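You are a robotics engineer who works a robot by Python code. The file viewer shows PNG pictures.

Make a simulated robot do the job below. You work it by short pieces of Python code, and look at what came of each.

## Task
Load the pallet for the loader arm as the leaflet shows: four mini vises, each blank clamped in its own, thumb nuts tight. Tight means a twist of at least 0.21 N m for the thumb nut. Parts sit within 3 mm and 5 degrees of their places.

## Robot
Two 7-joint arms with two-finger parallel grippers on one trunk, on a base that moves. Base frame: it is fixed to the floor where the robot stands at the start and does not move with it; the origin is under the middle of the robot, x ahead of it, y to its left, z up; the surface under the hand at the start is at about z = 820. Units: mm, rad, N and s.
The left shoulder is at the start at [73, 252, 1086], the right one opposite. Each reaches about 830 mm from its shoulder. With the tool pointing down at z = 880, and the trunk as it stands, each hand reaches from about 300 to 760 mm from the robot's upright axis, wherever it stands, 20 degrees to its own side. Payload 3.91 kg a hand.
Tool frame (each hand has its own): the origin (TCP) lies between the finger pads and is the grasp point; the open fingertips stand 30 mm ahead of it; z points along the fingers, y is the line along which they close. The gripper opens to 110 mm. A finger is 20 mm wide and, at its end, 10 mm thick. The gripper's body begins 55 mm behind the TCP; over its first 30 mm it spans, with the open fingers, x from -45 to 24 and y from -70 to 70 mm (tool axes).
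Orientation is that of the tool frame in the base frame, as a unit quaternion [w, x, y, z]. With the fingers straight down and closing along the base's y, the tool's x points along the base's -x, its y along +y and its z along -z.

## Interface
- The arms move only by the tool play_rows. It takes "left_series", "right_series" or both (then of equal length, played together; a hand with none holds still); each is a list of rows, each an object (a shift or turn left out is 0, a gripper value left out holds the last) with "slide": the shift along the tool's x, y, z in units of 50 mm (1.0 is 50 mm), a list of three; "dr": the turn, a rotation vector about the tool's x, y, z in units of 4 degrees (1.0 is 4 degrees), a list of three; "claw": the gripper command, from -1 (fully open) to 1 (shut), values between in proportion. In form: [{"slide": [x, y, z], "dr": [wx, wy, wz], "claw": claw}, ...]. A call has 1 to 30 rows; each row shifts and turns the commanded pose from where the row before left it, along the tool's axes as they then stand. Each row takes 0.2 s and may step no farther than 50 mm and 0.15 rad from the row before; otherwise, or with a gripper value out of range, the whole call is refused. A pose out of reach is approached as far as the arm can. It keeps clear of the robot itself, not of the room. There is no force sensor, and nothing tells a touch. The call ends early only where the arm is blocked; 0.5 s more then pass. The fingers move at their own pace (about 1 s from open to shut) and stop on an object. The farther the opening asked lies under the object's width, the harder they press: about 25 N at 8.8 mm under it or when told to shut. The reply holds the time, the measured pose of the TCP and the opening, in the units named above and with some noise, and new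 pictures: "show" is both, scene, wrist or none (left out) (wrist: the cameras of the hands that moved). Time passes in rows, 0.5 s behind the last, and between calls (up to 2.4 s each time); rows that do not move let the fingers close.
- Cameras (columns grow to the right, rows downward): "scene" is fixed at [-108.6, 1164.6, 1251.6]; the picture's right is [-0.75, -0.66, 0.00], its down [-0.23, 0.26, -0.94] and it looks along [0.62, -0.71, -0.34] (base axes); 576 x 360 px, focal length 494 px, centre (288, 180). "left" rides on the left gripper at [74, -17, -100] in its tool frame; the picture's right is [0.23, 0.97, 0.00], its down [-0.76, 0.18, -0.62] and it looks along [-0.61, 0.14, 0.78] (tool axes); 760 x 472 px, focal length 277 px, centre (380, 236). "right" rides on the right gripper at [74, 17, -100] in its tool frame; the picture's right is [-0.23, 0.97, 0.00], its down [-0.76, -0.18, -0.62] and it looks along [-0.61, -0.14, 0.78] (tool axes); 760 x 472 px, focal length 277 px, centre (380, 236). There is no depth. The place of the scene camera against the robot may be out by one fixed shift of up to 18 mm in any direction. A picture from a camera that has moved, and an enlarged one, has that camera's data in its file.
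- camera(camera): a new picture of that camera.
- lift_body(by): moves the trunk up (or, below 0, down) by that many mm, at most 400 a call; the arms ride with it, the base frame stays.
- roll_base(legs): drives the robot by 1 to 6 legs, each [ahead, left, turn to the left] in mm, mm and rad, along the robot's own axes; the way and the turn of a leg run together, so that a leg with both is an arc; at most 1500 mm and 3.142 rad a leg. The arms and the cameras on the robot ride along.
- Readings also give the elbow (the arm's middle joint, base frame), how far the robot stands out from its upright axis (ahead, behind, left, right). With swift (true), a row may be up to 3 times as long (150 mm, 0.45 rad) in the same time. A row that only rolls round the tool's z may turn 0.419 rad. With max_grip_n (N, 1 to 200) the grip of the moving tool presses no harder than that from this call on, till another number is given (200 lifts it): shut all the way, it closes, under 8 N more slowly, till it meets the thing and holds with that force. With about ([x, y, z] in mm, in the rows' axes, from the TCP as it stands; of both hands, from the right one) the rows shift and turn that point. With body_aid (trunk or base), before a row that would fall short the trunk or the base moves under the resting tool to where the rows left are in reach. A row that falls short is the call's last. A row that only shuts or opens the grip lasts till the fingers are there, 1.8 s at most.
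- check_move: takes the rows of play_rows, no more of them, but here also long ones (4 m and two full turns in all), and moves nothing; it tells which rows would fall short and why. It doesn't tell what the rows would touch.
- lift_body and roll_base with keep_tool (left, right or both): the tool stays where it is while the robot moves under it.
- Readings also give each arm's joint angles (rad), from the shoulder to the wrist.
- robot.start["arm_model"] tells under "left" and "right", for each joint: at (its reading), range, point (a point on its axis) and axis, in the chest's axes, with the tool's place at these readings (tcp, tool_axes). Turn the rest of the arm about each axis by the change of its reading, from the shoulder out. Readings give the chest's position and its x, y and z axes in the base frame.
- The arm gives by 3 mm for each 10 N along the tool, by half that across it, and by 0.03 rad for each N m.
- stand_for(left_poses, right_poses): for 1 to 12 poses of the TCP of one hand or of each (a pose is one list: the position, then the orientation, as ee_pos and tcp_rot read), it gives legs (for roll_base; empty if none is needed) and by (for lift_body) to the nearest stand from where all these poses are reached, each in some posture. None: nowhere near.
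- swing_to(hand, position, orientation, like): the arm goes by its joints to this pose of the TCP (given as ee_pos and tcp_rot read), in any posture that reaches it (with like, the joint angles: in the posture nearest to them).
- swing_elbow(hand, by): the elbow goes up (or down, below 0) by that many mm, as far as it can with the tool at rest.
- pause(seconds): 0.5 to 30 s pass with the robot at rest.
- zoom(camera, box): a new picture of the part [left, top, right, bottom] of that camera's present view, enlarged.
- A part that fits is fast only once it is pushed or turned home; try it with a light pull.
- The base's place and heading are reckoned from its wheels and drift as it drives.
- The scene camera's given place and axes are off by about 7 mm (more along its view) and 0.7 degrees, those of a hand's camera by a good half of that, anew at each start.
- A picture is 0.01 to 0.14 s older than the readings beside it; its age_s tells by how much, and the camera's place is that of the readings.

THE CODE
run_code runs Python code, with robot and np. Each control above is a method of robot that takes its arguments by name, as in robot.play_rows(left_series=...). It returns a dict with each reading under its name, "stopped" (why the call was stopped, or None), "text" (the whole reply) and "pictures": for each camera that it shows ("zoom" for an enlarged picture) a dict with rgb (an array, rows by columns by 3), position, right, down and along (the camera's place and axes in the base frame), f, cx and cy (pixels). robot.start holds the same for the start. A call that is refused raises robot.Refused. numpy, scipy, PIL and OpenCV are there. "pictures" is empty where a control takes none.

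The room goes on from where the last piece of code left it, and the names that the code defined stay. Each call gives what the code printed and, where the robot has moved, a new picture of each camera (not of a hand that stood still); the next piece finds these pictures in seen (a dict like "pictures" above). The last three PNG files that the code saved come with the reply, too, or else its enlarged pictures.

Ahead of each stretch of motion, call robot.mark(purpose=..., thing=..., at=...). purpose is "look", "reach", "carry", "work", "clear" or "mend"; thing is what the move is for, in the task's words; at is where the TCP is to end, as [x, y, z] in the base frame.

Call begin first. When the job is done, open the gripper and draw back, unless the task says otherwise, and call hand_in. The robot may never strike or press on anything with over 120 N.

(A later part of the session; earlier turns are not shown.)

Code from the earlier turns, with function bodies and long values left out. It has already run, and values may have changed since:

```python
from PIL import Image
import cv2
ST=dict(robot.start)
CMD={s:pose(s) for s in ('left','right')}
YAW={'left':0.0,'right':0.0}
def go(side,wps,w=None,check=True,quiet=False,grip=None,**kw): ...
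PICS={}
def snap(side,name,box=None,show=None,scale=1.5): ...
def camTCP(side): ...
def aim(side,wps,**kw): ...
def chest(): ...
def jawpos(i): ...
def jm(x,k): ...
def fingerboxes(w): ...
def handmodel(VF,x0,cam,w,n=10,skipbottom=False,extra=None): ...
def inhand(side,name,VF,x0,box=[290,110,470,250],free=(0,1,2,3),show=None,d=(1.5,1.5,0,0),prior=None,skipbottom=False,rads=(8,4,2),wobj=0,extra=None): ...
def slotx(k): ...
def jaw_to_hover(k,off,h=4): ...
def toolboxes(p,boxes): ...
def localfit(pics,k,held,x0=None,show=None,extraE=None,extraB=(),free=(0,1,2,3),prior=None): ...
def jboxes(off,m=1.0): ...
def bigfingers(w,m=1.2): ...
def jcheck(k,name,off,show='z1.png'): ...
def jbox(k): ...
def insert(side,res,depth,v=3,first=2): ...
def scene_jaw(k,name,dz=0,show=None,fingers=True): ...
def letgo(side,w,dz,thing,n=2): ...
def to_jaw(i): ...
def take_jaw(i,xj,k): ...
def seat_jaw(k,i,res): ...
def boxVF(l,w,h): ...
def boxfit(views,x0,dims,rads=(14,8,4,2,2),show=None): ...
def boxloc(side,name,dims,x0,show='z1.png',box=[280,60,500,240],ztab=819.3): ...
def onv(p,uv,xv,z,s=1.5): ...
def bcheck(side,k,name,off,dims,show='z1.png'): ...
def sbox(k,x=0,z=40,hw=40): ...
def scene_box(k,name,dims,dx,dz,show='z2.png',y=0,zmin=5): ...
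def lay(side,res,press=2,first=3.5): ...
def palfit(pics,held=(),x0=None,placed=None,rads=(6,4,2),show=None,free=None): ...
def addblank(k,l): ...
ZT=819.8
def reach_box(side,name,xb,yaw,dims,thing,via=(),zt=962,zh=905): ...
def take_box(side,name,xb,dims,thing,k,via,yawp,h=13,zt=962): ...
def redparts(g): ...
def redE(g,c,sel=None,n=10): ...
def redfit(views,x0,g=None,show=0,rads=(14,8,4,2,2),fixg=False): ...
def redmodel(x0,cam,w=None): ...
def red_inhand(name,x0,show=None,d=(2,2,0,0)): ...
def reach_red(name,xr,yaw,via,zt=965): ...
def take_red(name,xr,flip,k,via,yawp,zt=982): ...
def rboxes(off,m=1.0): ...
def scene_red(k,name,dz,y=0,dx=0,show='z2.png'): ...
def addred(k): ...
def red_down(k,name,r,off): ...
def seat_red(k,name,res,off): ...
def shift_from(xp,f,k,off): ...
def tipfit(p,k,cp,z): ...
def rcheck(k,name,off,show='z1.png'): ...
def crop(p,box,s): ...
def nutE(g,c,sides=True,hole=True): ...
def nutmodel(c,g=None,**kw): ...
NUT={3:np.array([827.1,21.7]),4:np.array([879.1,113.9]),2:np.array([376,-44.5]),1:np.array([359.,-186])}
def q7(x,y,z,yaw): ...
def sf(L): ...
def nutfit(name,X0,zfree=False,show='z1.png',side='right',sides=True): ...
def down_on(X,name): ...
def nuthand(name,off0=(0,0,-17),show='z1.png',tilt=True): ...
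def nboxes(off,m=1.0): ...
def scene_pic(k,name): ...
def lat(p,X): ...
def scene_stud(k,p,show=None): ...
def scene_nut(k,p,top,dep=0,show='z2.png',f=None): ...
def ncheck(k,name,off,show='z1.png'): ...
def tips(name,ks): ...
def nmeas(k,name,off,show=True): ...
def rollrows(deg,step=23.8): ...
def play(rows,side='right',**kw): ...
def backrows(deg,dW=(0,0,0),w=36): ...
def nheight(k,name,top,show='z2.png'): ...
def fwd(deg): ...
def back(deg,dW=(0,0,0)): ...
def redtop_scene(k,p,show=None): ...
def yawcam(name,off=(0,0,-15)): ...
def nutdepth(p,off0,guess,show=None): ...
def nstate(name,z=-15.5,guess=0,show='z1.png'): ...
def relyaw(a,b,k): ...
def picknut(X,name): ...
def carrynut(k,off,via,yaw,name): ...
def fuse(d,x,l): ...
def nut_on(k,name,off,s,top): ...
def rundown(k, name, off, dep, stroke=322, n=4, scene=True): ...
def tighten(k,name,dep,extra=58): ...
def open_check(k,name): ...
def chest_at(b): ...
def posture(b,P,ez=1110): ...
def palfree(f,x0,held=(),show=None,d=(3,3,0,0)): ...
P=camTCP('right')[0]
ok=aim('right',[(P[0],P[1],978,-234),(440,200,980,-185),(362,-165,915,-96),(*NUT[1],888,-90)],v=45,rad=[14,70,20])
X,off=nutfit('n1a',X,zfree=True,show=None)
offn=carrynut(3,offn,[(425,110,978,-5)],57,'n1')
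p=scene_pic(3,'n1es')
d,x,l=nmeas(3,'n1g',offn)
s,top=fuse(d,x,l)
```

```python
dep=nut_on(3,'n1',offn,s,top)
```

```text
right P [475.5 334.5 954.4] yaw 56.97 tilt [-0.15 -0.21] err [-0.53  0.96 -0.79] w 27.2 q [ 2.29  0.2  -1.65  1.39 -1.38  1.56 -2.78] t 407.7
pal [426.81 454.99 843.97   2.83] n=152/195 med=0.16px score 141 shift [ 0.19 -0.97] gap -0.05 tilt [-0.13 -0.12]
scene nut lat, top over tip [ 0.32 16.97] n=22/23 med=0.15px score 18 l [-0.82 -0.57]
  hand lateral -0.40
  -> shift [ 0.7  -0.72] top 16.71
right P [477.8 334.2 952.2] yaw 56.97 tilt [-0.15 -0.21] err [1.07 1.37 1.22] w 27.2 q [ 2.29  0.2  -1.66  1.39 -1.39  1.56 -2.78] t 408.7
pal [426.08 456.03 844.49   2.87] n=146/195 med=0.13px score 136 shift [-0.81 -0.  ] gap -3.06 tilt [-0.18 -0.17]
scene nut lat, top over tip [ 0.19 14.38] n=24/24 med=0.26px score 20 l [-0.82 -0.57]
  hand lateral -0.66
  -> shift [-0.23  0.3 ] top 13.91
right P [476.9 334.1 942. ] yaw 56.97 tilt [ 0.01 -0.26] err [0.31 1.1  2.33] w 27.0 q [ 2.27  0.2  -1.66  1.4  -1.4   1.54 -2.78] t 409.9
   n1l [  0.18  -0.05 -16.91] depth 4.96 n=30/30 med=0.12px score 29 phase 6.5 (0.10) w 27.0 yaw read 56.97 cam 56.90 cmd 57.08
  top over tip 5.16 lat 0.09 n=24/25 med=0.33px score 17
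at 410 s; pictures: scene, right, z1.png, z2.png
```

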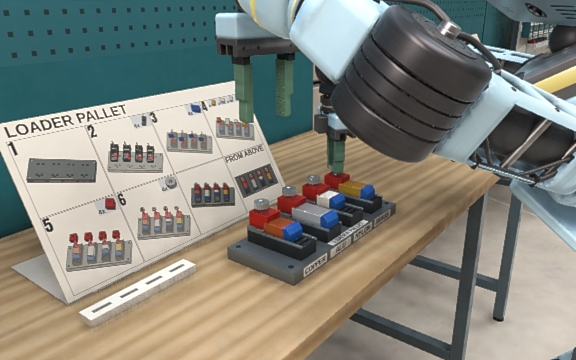

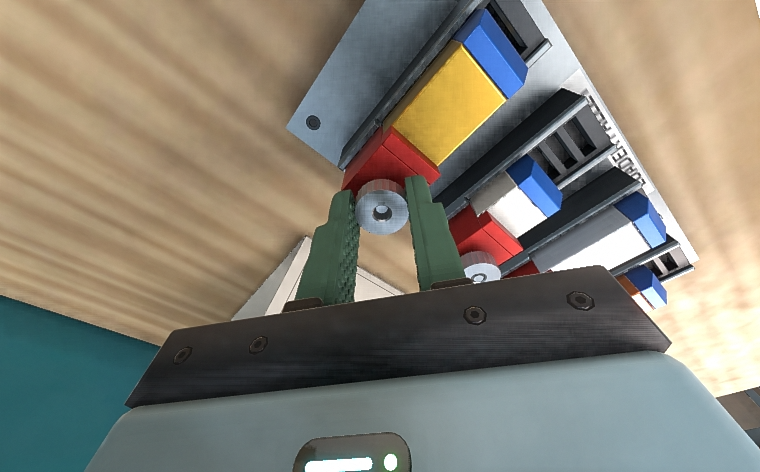

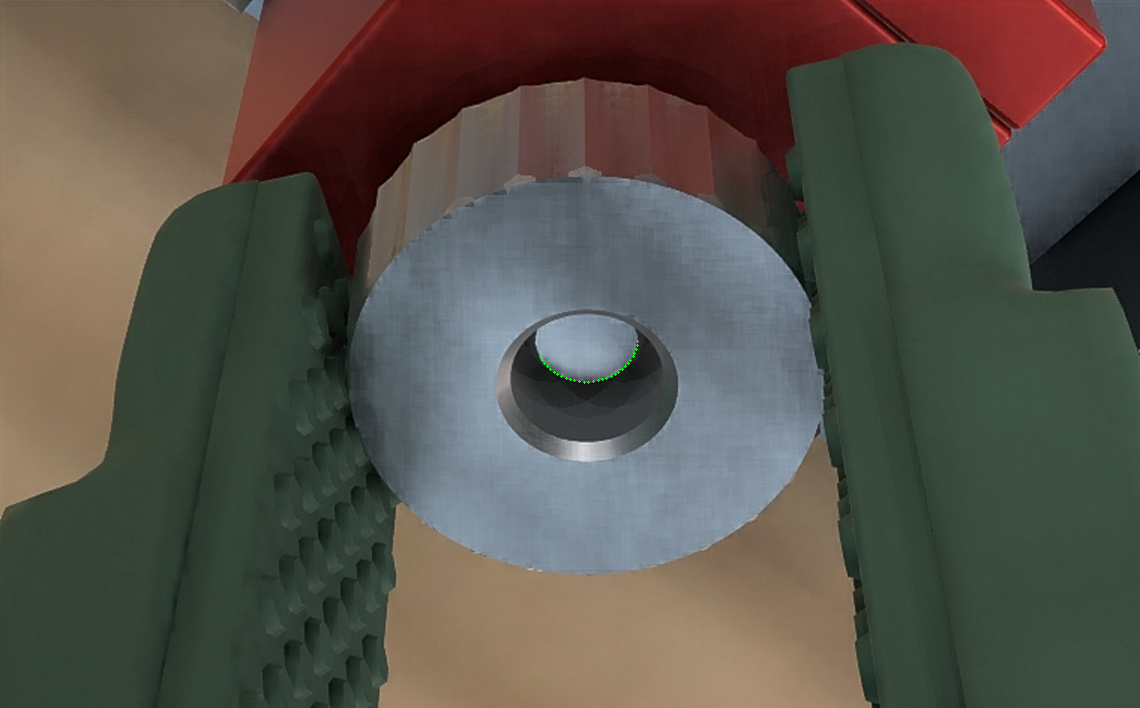

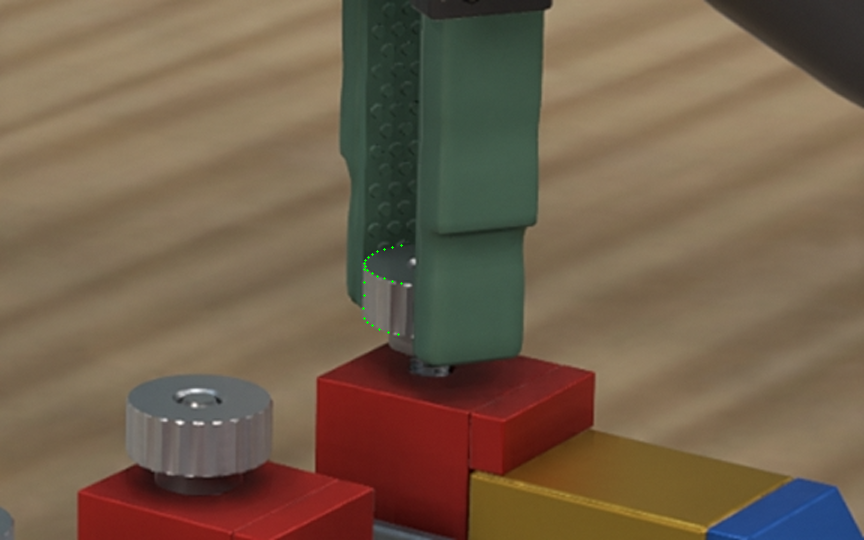

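```python
dep,x=rundown(3,'n1',offn,dep)
```

```text
right P [478.1 333.4 940.7] yaw 94.78 tilt [0.16 0.01] err [1.31 0.2  1.03] w 27.0 q [ 2.6   0.09 -2.15  1.4  -0.95  1.2   2.7 ] t 413.5
  allow [0.524, -5.76]
   n1p0 [  0.14  -0.06 -16.78] depth 3.87 n=30/30 med=0.13px score 28 phase 6.5 (0.08) w 27.0 yaw read 94.78 cam 94.64 cmd 95.08
  top over tip 4.02 lat 0.08 n=55/55 med=0.23px score 40
right P [476.2 334.4 939.5] yaw 56.97 tilt [ 0.37 -0.19] err [-0.59  1.2   1.11] w 35.8 q [ 2.27  0.2  -1.66  1.4  -1.41  1.54 -2.77] t 417.7
  allow [6.109, -0.175]
   n1r0 [ -0.68  -0.86 -14.49] depth 3.86 n=30/30 med=0.11px score 29 phase 11.7 (0.13) w 35.8 yaw read 56.97 cam 56.98 cmd 57.08
right P [476.5 333.7 938.8] yaw 94.78 tilt [0.08 0.08] err [-0.29  0.5   0.41] w 25.4 q [ 2.58  0.1  -2.13  1.4  -0.98  1.21  2.72] t 421.6
  allow [0.524, -5.76]
   n1p1 [  0.43  -0.06 -14.36] depth 2.75 n=30/30 med=0.18px score 29 phase 5.9 (0.10) w 25.4 yaw read 94.78 cam 94.65 cmd 95.08
  top over tip 2.88 lat -0.01 n=51/52 med=0.30px score 39
right P [478.4 332.9 938.7] yaw 56.97 tilt [-0.05  0.1 ] err [1.44 0.22 0.19] w 36.5 q [ 2.25  0.2  -1.65  1.4  -1.42  1.55 -2.77] t 425.4
  allow [6.109, -0.175]
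   n1r1 [  0.08   0.15 -16.05] depth 2.69 n=30/30 med=0.11px score 29 phase 12.1 (0.16) w 36.5 yaw read 56.97 cam 56.81 cmd 57.08
right P [477.2 334.4 938. ] yaw 94.46 tilt [0.08 0.08] err [ 0.24  1.72 -0.51] w 25.4 q [ 2.58  0.1  -2.13  1.4  -0.98  1.21  2.72] t 429.3
  allow [0.524, -5.76]
   n1p2 [ -0.22  -0.05 -15.9 ] depth 1.64 n=30/30 med=0.11px score 29 phase 2.7 (0.05) w 25.4 yaw read 94.46 cam 94.46 cmd 95.08
  top over tip 1.81 lat -0.01 n=47/49 med=0.30px score 32
right P [477.  334.5 937.2] yaw 56.97 tilt [-0.16  0.3 ] err [0.08 1.74 0.15] w 36.1 q [ 2.25  0.2  -1.65  1.4  -1.42  1.54 -2.77] t 433.2
  allow [6.109, -0.175]
   n1r2 [ -0.03  -0.28 -15.4 ] depth 1.62 n=30/30 med=0.10px score 29 phase 10.6 (0.15) w 36.1 yaw read 56.97 cam 56.81 cmd 57.08
right P [477.  333.7 936. ] yaw 94.46 tilt [0.16 0.01] err [ 0.08  0.94 -1.05] w 25.4 q [ 2.56  0.11 -2.11  1.41 -1.02  1.22  2.74] t 437.7
  allow [0.524, -5.76]
   n1p3 [ -0.12  -0.06 -14.92] depth 0.56 n=30/30 med=0.16px score 29 phase 3.6 (0.07) w 25.4 yaw read 94.46 cam 94.43 cmd 95.08
  top over tip 0.71 lat 0.08 n=43/47 med=0.32px score 31
right P [477.1 333.5 935.7] yaw 56.62 tilt [-0.1  -0.05] err [ 0.07  0.83 -0.55] w 36.2 q [ 2.24  0.2  -1.64  1.4  -1.44  1.55 -2.77] t 442.3
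  allow [6.109, -0.175]
   n1r3 [  0.07   0.13 -14.82] depth 0.52 n=30/30 med=0.12px score 29 phase 11.2 (0.12) w 36.2 yaw read 56.62 cam 56.57 cmd 57.08
at 442 s; pictures: scene, right, z1.png, z2.png
```

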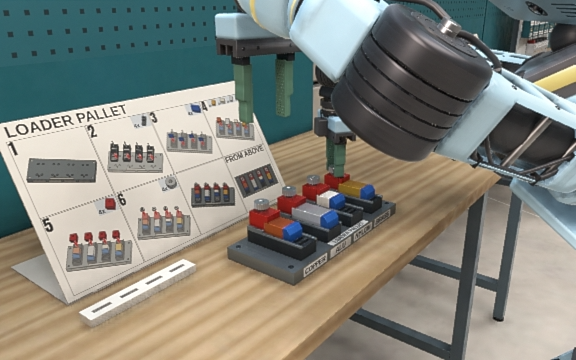

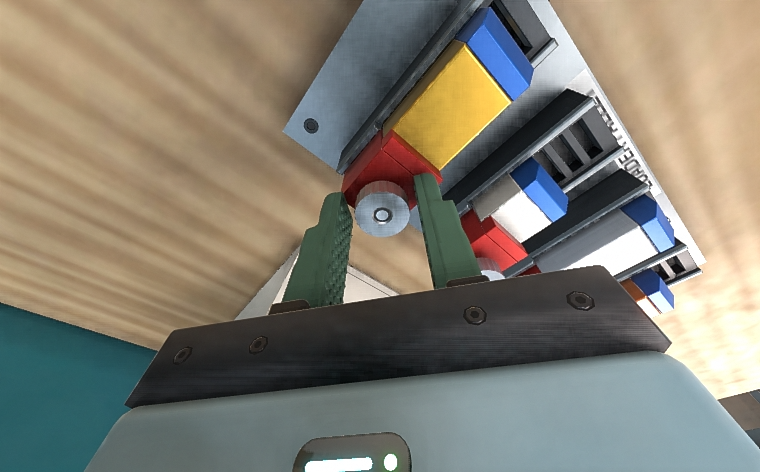

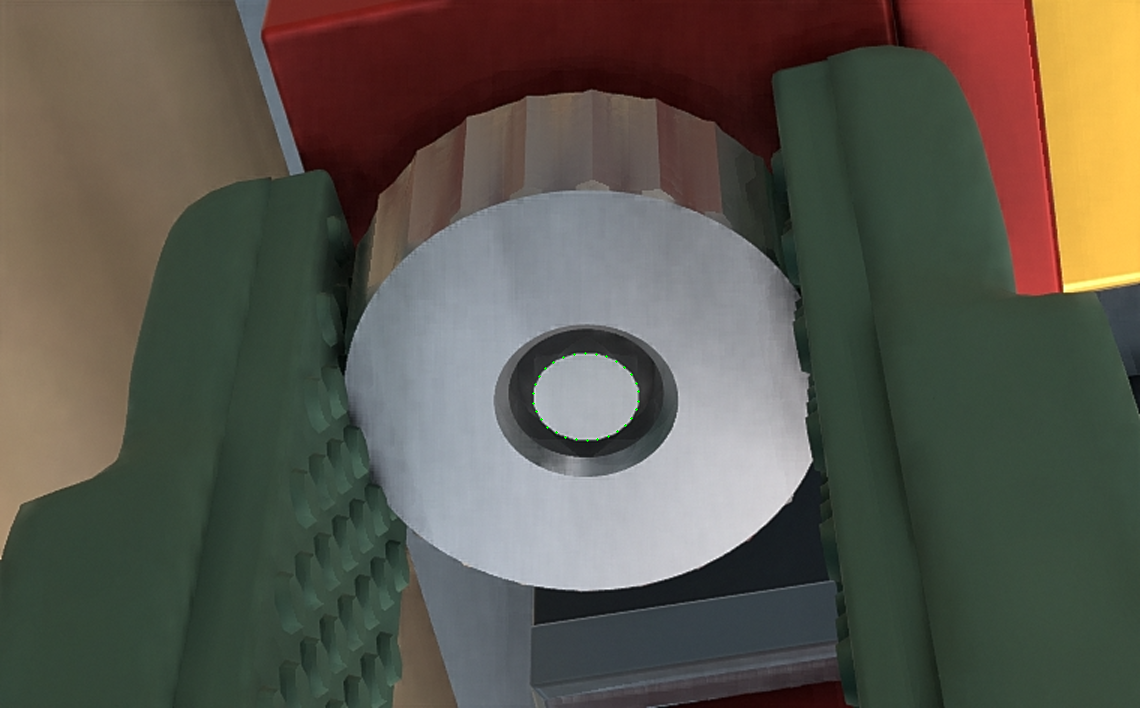

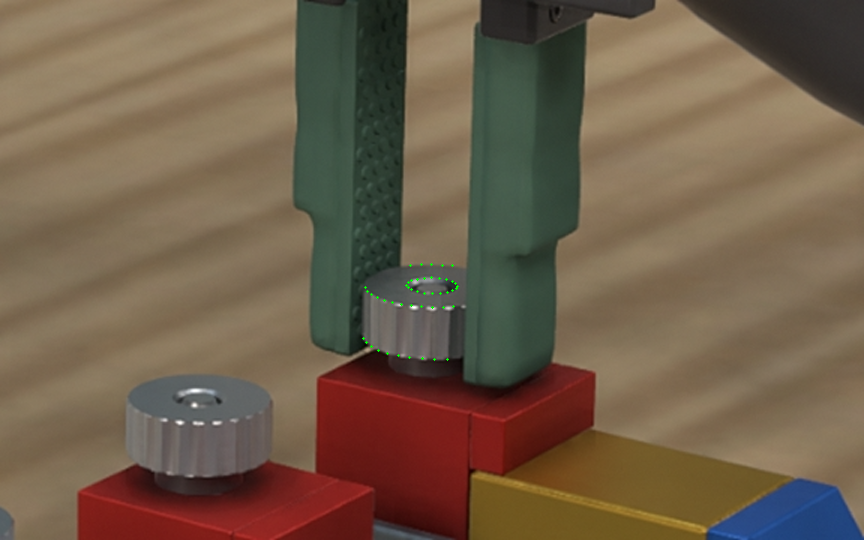

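```python
t=tighten(3,'n1',0.54,extra=58);nheight(3,'n1s',0)
```

```text
right P [476.8 333.7 936.1] yaw 164.60 tilt [0.03 0.23] err [-0.23  1.03 -0.15] w 27.1 q [ 2.46  0.16 -1.95  1.4  -1.17  1.33  1.57] t 445.6
  allow [1.745, -4.538]
   n1s [ -0.59  -0.05 -15.75] depth -0.07 n=30/30 med=0.29px score 27 phase 6.6 (0.11) w 27.1 yaw read 164.60 cam 164.50 cmd 164.88
  hand turned 252, nut 177
  top over tip 0.21 lat 0.22 n=45/45 med=0.28px score 35
at 446 s; pictures: scene, right, z1.png, z2.png
```

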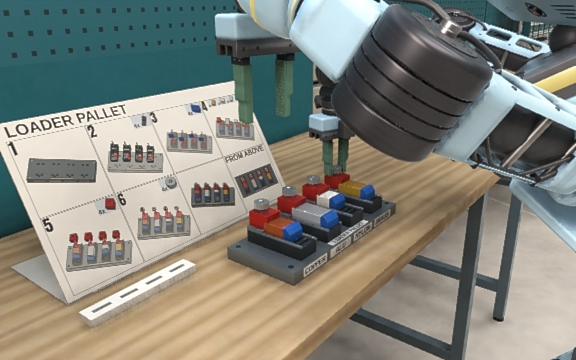

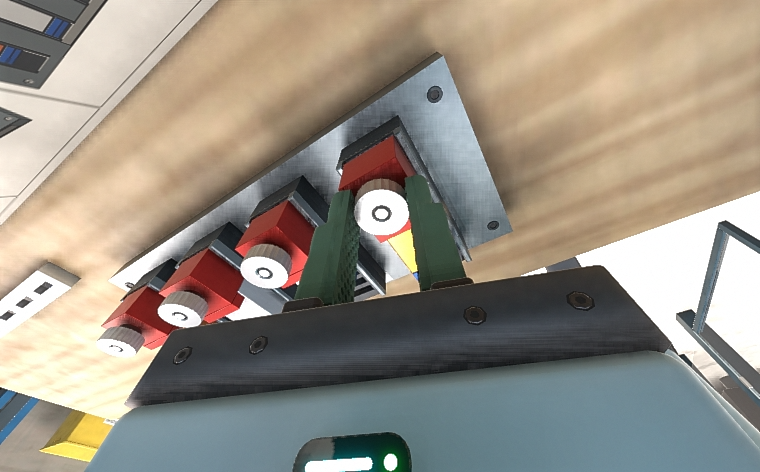

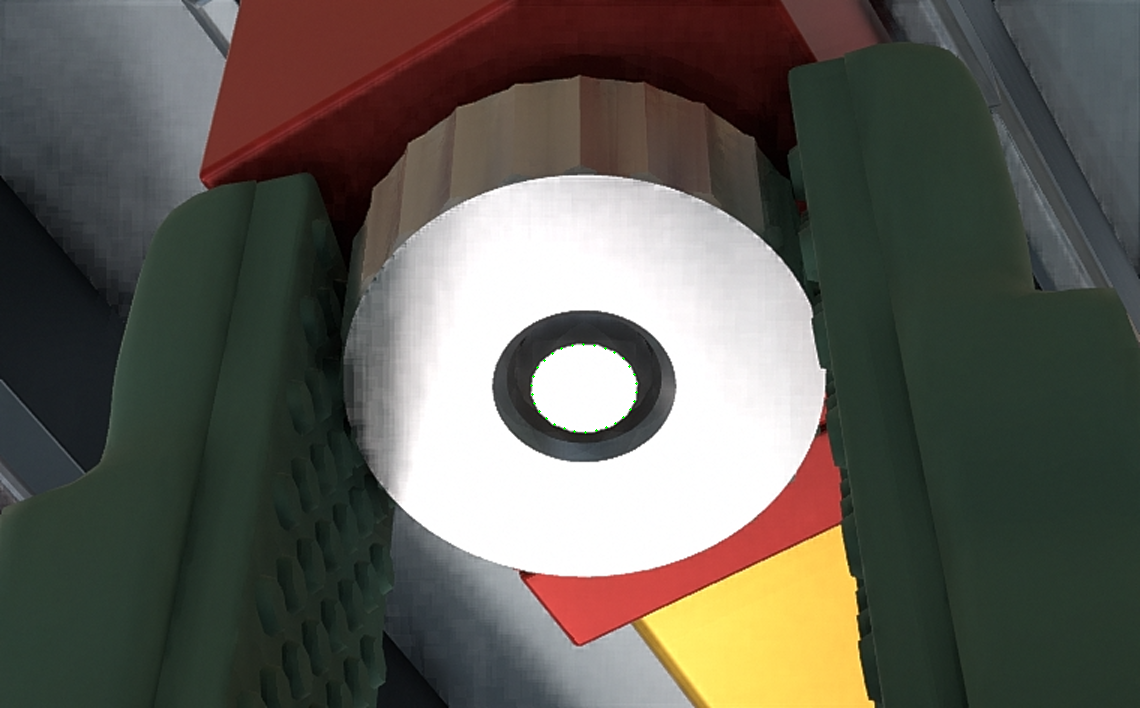

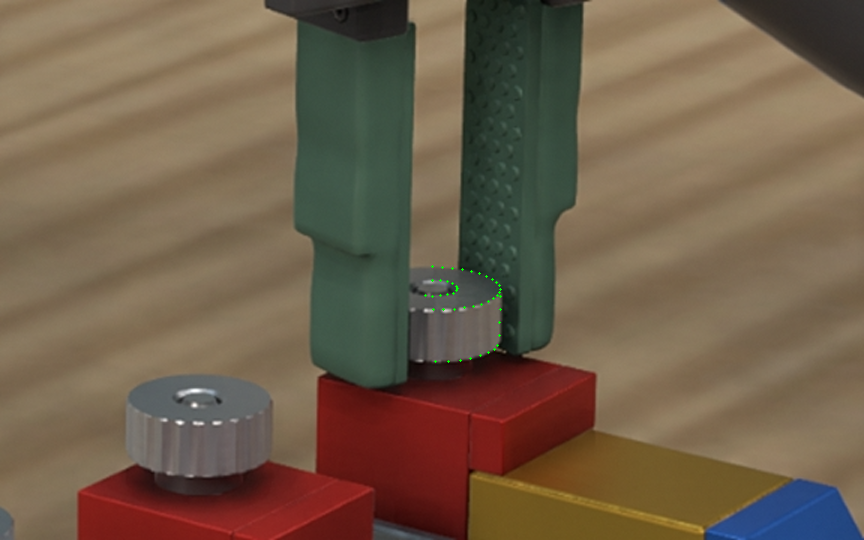

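```python
play([{'dr':[0,0,v_]} for v_ in(2.0,3.0,2.25,1.5)])
x,t,ph=nstate('n1w',-15.7,-0.1);print('nut turned by',((6.6+35-ph+7.5)%15-7.5))
open_check(3,'n1x')
```

```text
right P [476.8 334.  936. ] yaw 129.84 tilt [-0.1   0.05] err [-0.23  1.33 -0.25] w 26.2 q [ 2.49  0.14 -2.    1.4  -1.11  1.29  2.15] t 446.7
  allow [1.222, -5.236]
   n1w [ -0.76  -0.   -15.58] depth -0.06 n=30/30 med=0.17px score 29 phase 11.8 (0.05) w 26.2 yaw read 129.84 cam 129.76 cmd 129.88
nut turned by -0.17703552417445678
right P [477.  333.7 935.9] yaw 129.33 tilt [-0.21  0.1 ] err [-0.03  1.03 -0.35] w 44.1 q [ 2.49  0.14 -2.01  1.4  -1.11  1.29  2.16] t 447.2
  camera moved [-0.4  -0.63 -0.31] turned [ 0.01  0.03 -0.6 ] n 157 med 0.12
spring-back -0.60 deg = 0.35 Nm [2.492, 0.141, -2.005, 1.398, -1.112, 1.292, 2.154] [2.492, 0.141, -2.007, 1.398, -1.11, 1.292, 2.162]
   n1xu [ -0.3   -0.16 -15.5 ] depth -0.06 n=30/30 med=0.12px score 29 phase 9.6 (0.09) w 44.1 yaw read 129.33 cam 129.27 cmd 129.88
at 447 s; pictures: scene, right, z1.png
```

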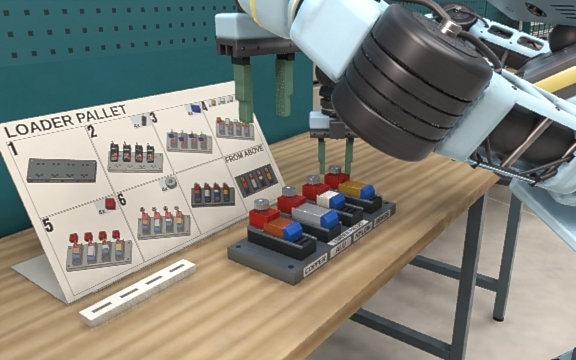

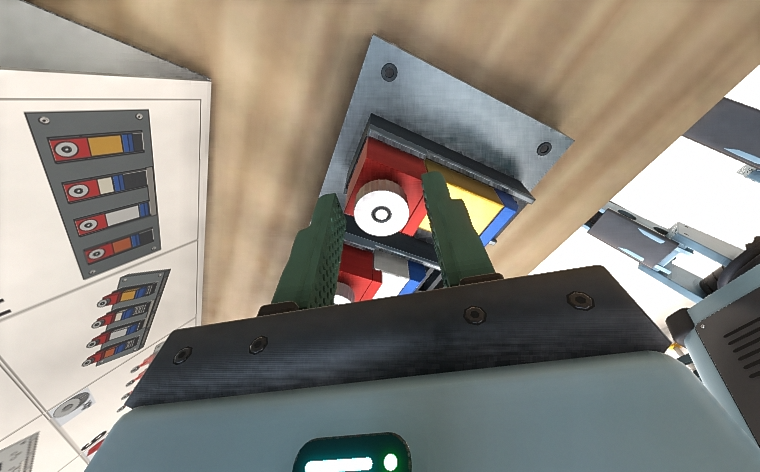

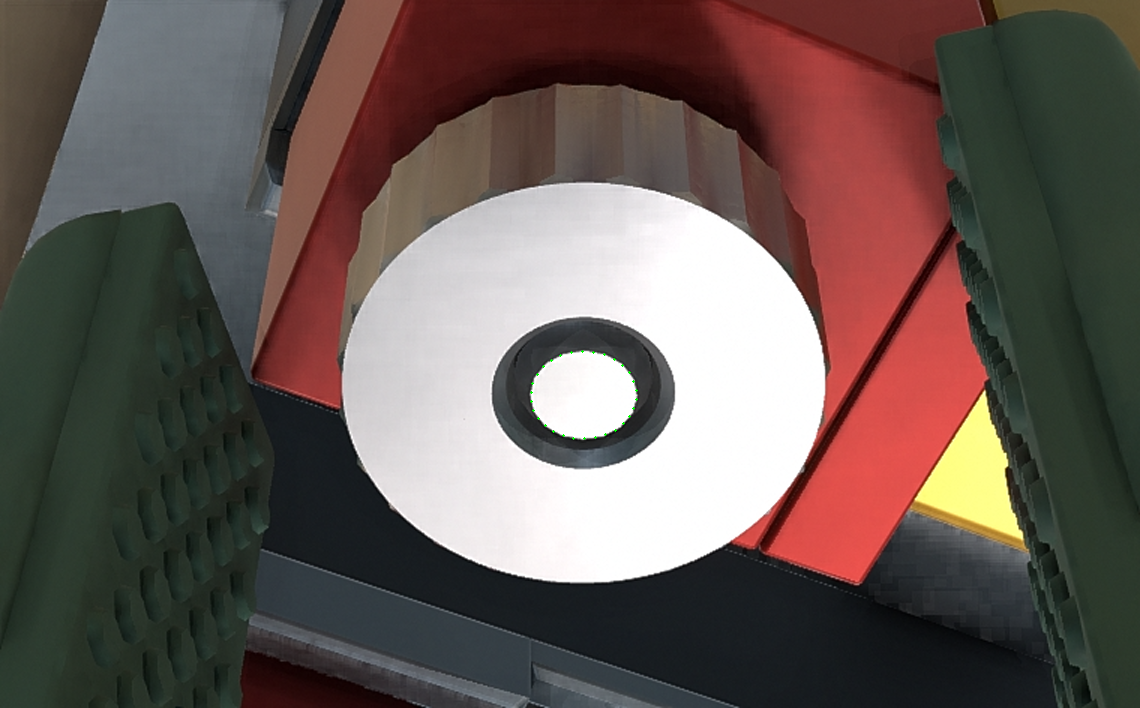

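```python
robot.mark(purpose='clear',thing='thumb nut',at=[440.,170.,1050.])
P=CMD['right'][0]
ok=go('right',[(P[0],P[1],990,YAW['right']),(440,170,1050,YAW['right']-15)],v=35,rad=25,w=70,wspan=(0.4,1))
snap('scene','fin_s',[215,155,415,285],show='z1.png',scale=2)
snap('left','fin_l',[40,70,360,270],show='z2.png')
snap('scene','fin_lf',[185,140,295,215],show='z3.png',scale=2)
```

```text
right P [ 438.7  170.9 1050.1] yaw 114.50 tilt [ 0.03 -0.16] err [-1.3  0.9  0.1] w 70.3 q [ 2.7   0.65 -1.87  1.81 -1.1   1.54  2.4 ] t 449.3
at 449 s; pictures: scene, right, z1.png, z2.png, z3.png
```

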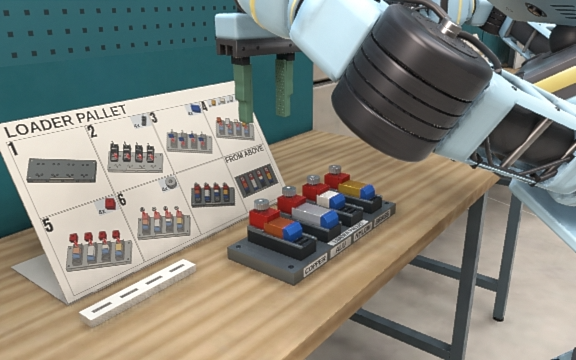

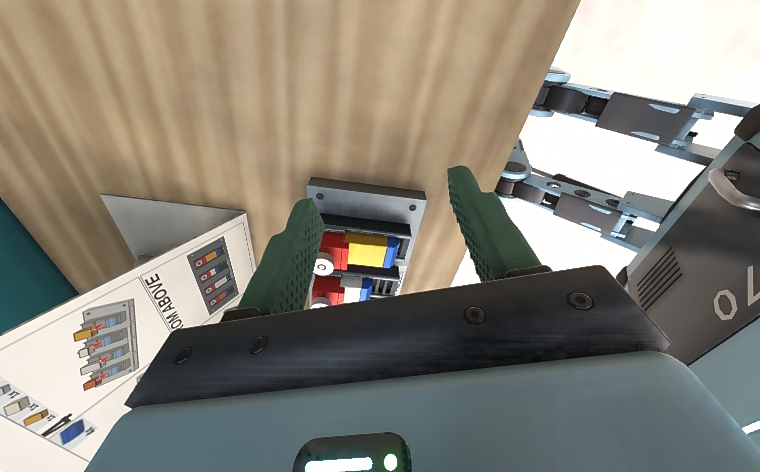

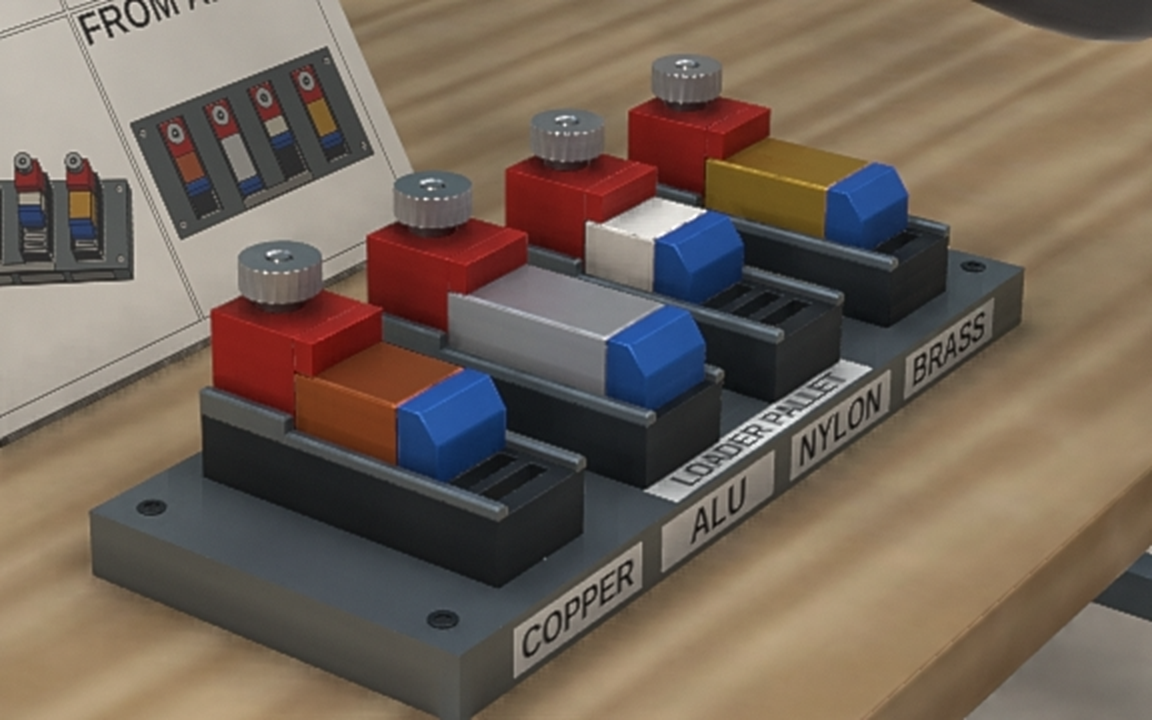

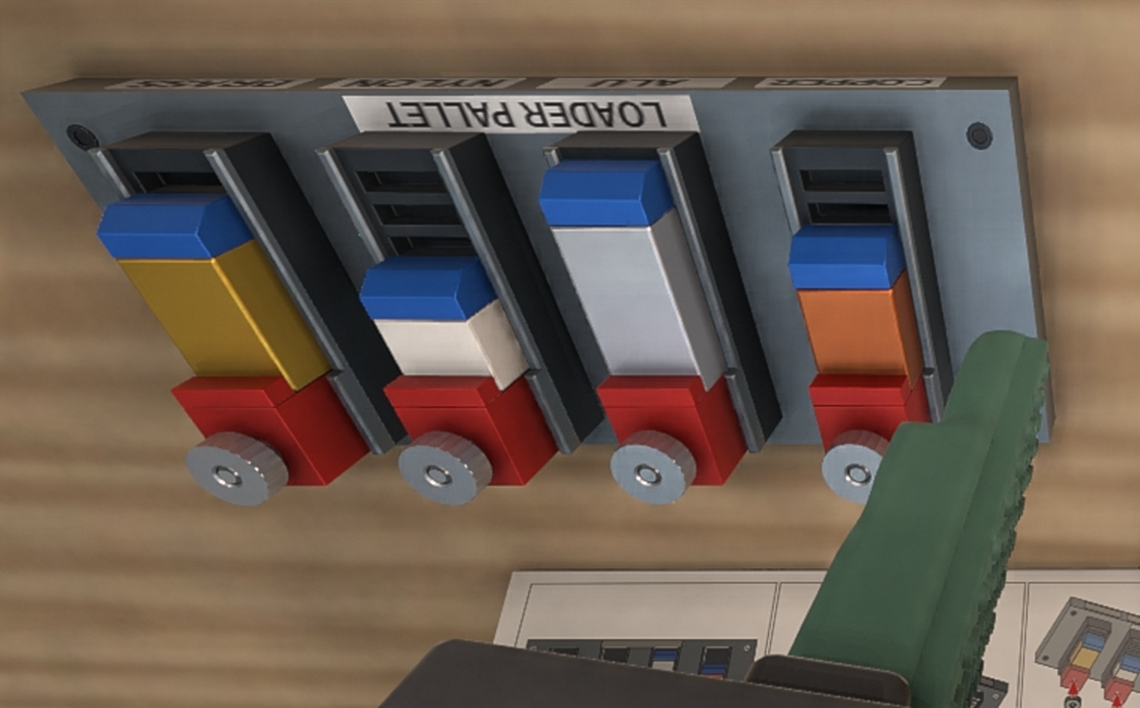

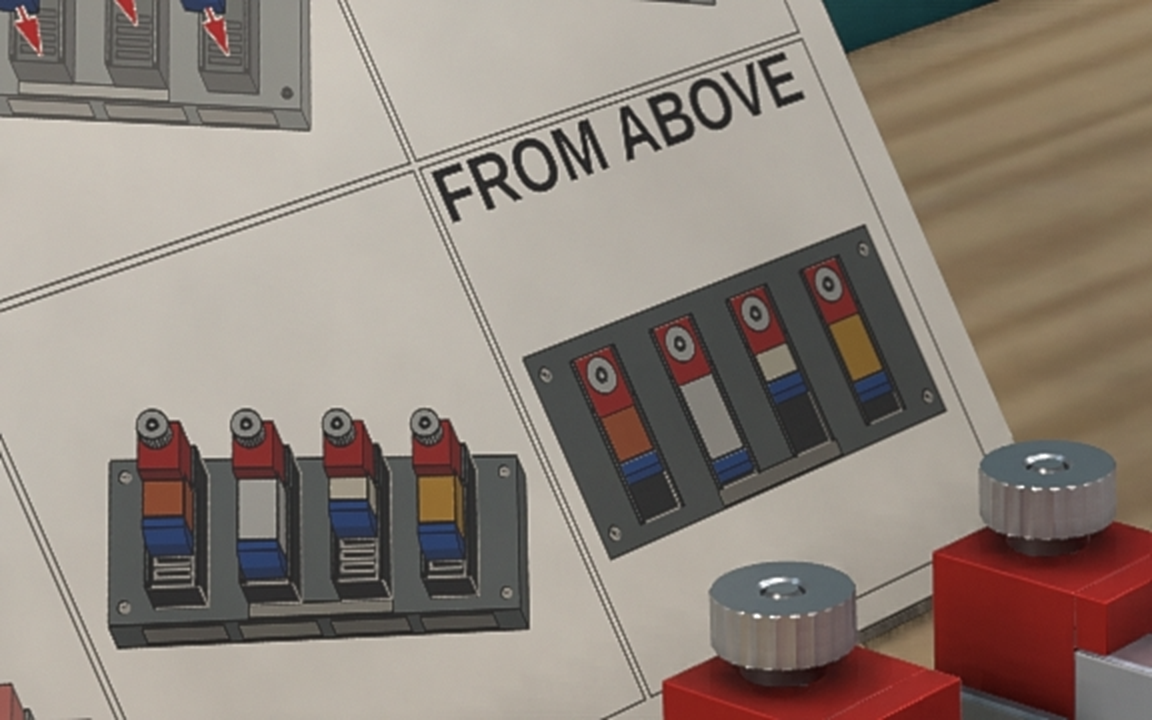

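```python
for k in range(4):
    nheight(k,'fin%d'%k,0.1,show=None);redtop_scene(k,PICS['fin%ds'%k])
a=robot.start['pictures']['scene']['rgb'].astype(np.uint8);b=snap('scene','fin_all')['rgb'].astype(np.uint8)
ga,gb=[cv2.cvtColor(i,cv2.COLOR_RGB2GRAY).astype(np.float32) for i in(a,b)]
for nm,(x0,y0,x1,y1) in dict(leaflet=(10,130,190,250),pallet=(285,235,345,280)).items():
    m=cv2.matchTemplate(gb[y0-8:y1+8,x0-8:x1+8],ga[y0:y1,x0:x1],cv2.TM_CCOEFF_NORMED);print(nm,'shift px',np.array(cv2.minMaxLoc(m)[3])-8,'corr %.2f'%m.max())
Image.fromarray(np.vstack([a,b])).resize((864,1080),Image.LANCZOS).save('z1.png')
print(ST['left_grip_width'],ST['right_grip_width'],ST['left_ee_pos'],ST['right_ee_pos'])
```

```text
top over tip 0.19 lat -0.23 n=81/84 med=0.39px score 60
red dx,dz [-0.26  0.52] n=66/66 med=0.54px score 47 top z 903.90, rel. tip -17.40
  top over tip 0.01 lat -0.38 n=83/84 med=0.37px score 63
red dx,dz [0.01 0.31] n=66/66 med=0.39px score 49 top z 903.69, rel. tip -17.76
  top over tip 0.06 lat -0.05 n=83/84 med=0.36px score 58
red dx,dz [-0.14  0.34] n=66/66 med=0.26px score 52 top z 903.73, rel. tip -17.66
  top over tip 0.12 lat 0.15 n=79/84 med=0.27px score 58
red dx,dz [0.03 0.33] n=65/66 med=0.35px score 53 top z 903.72, rel. tip -17.55
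leaflet shift px [0 0] corr 0.99
pallet shift px [0 0] corr 0.85
49.5 70.3 [328.6, 709.4, 1147.3] [438.7, 170.9, 1050.1]
at 449 s; pictures: z1.png
```

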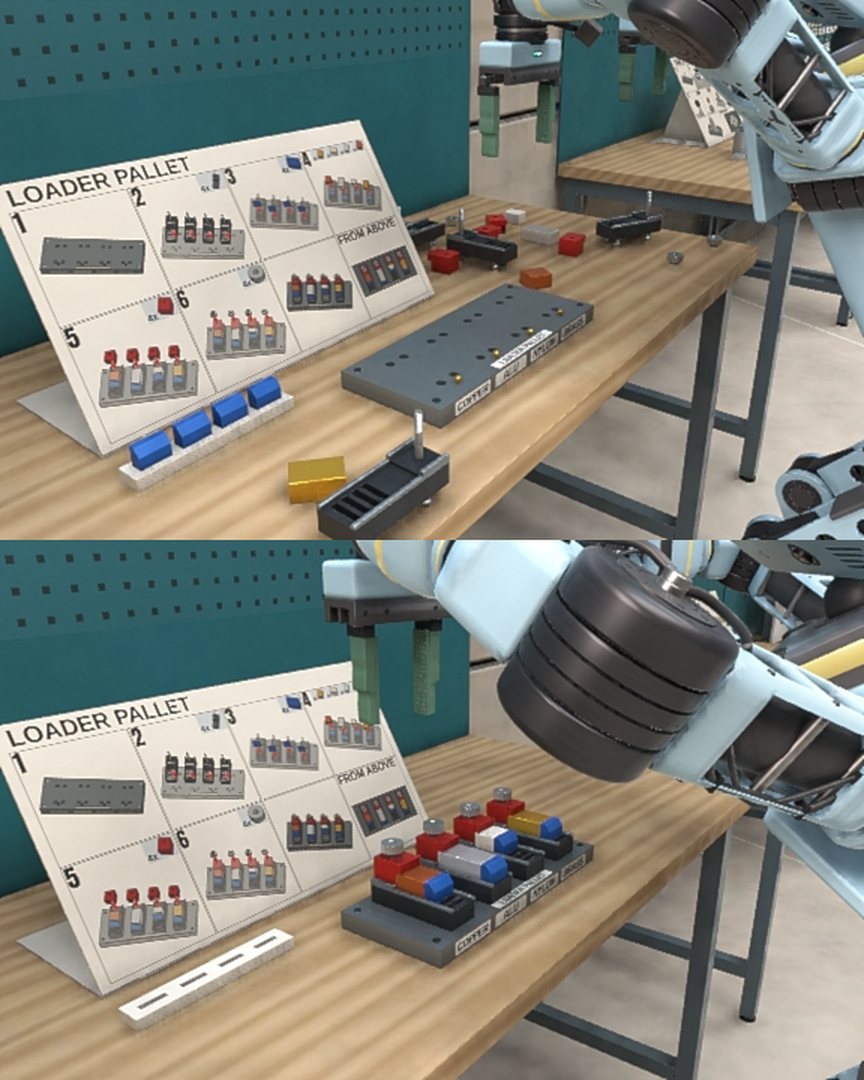

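```python
W=Image.new('RGB',(1200,800))
for k in range(4):
    im=Image.fromarray(PICS['fin%ds'%k]['rgb'].astype(np.uint8)).crop((198,160,378,280)).resize((600,400),Image.LANCZOS).point(lambda v:int(255*(v/255)**0.6));W.paste(im,(k%2*600,k//2*400))
W.save('z1.png')
```

```text
at 449 s; pictures: z1.png
```

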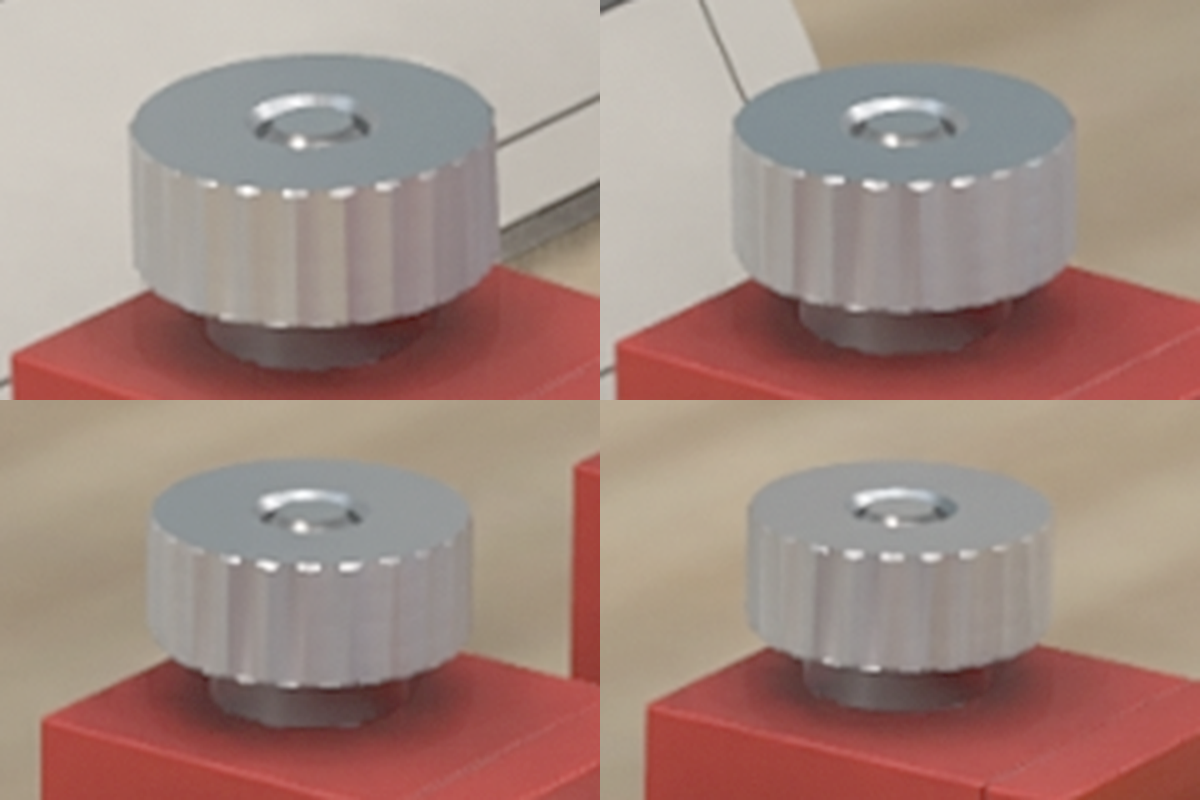

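Request:
hand_in()

```text
Handed in.
```

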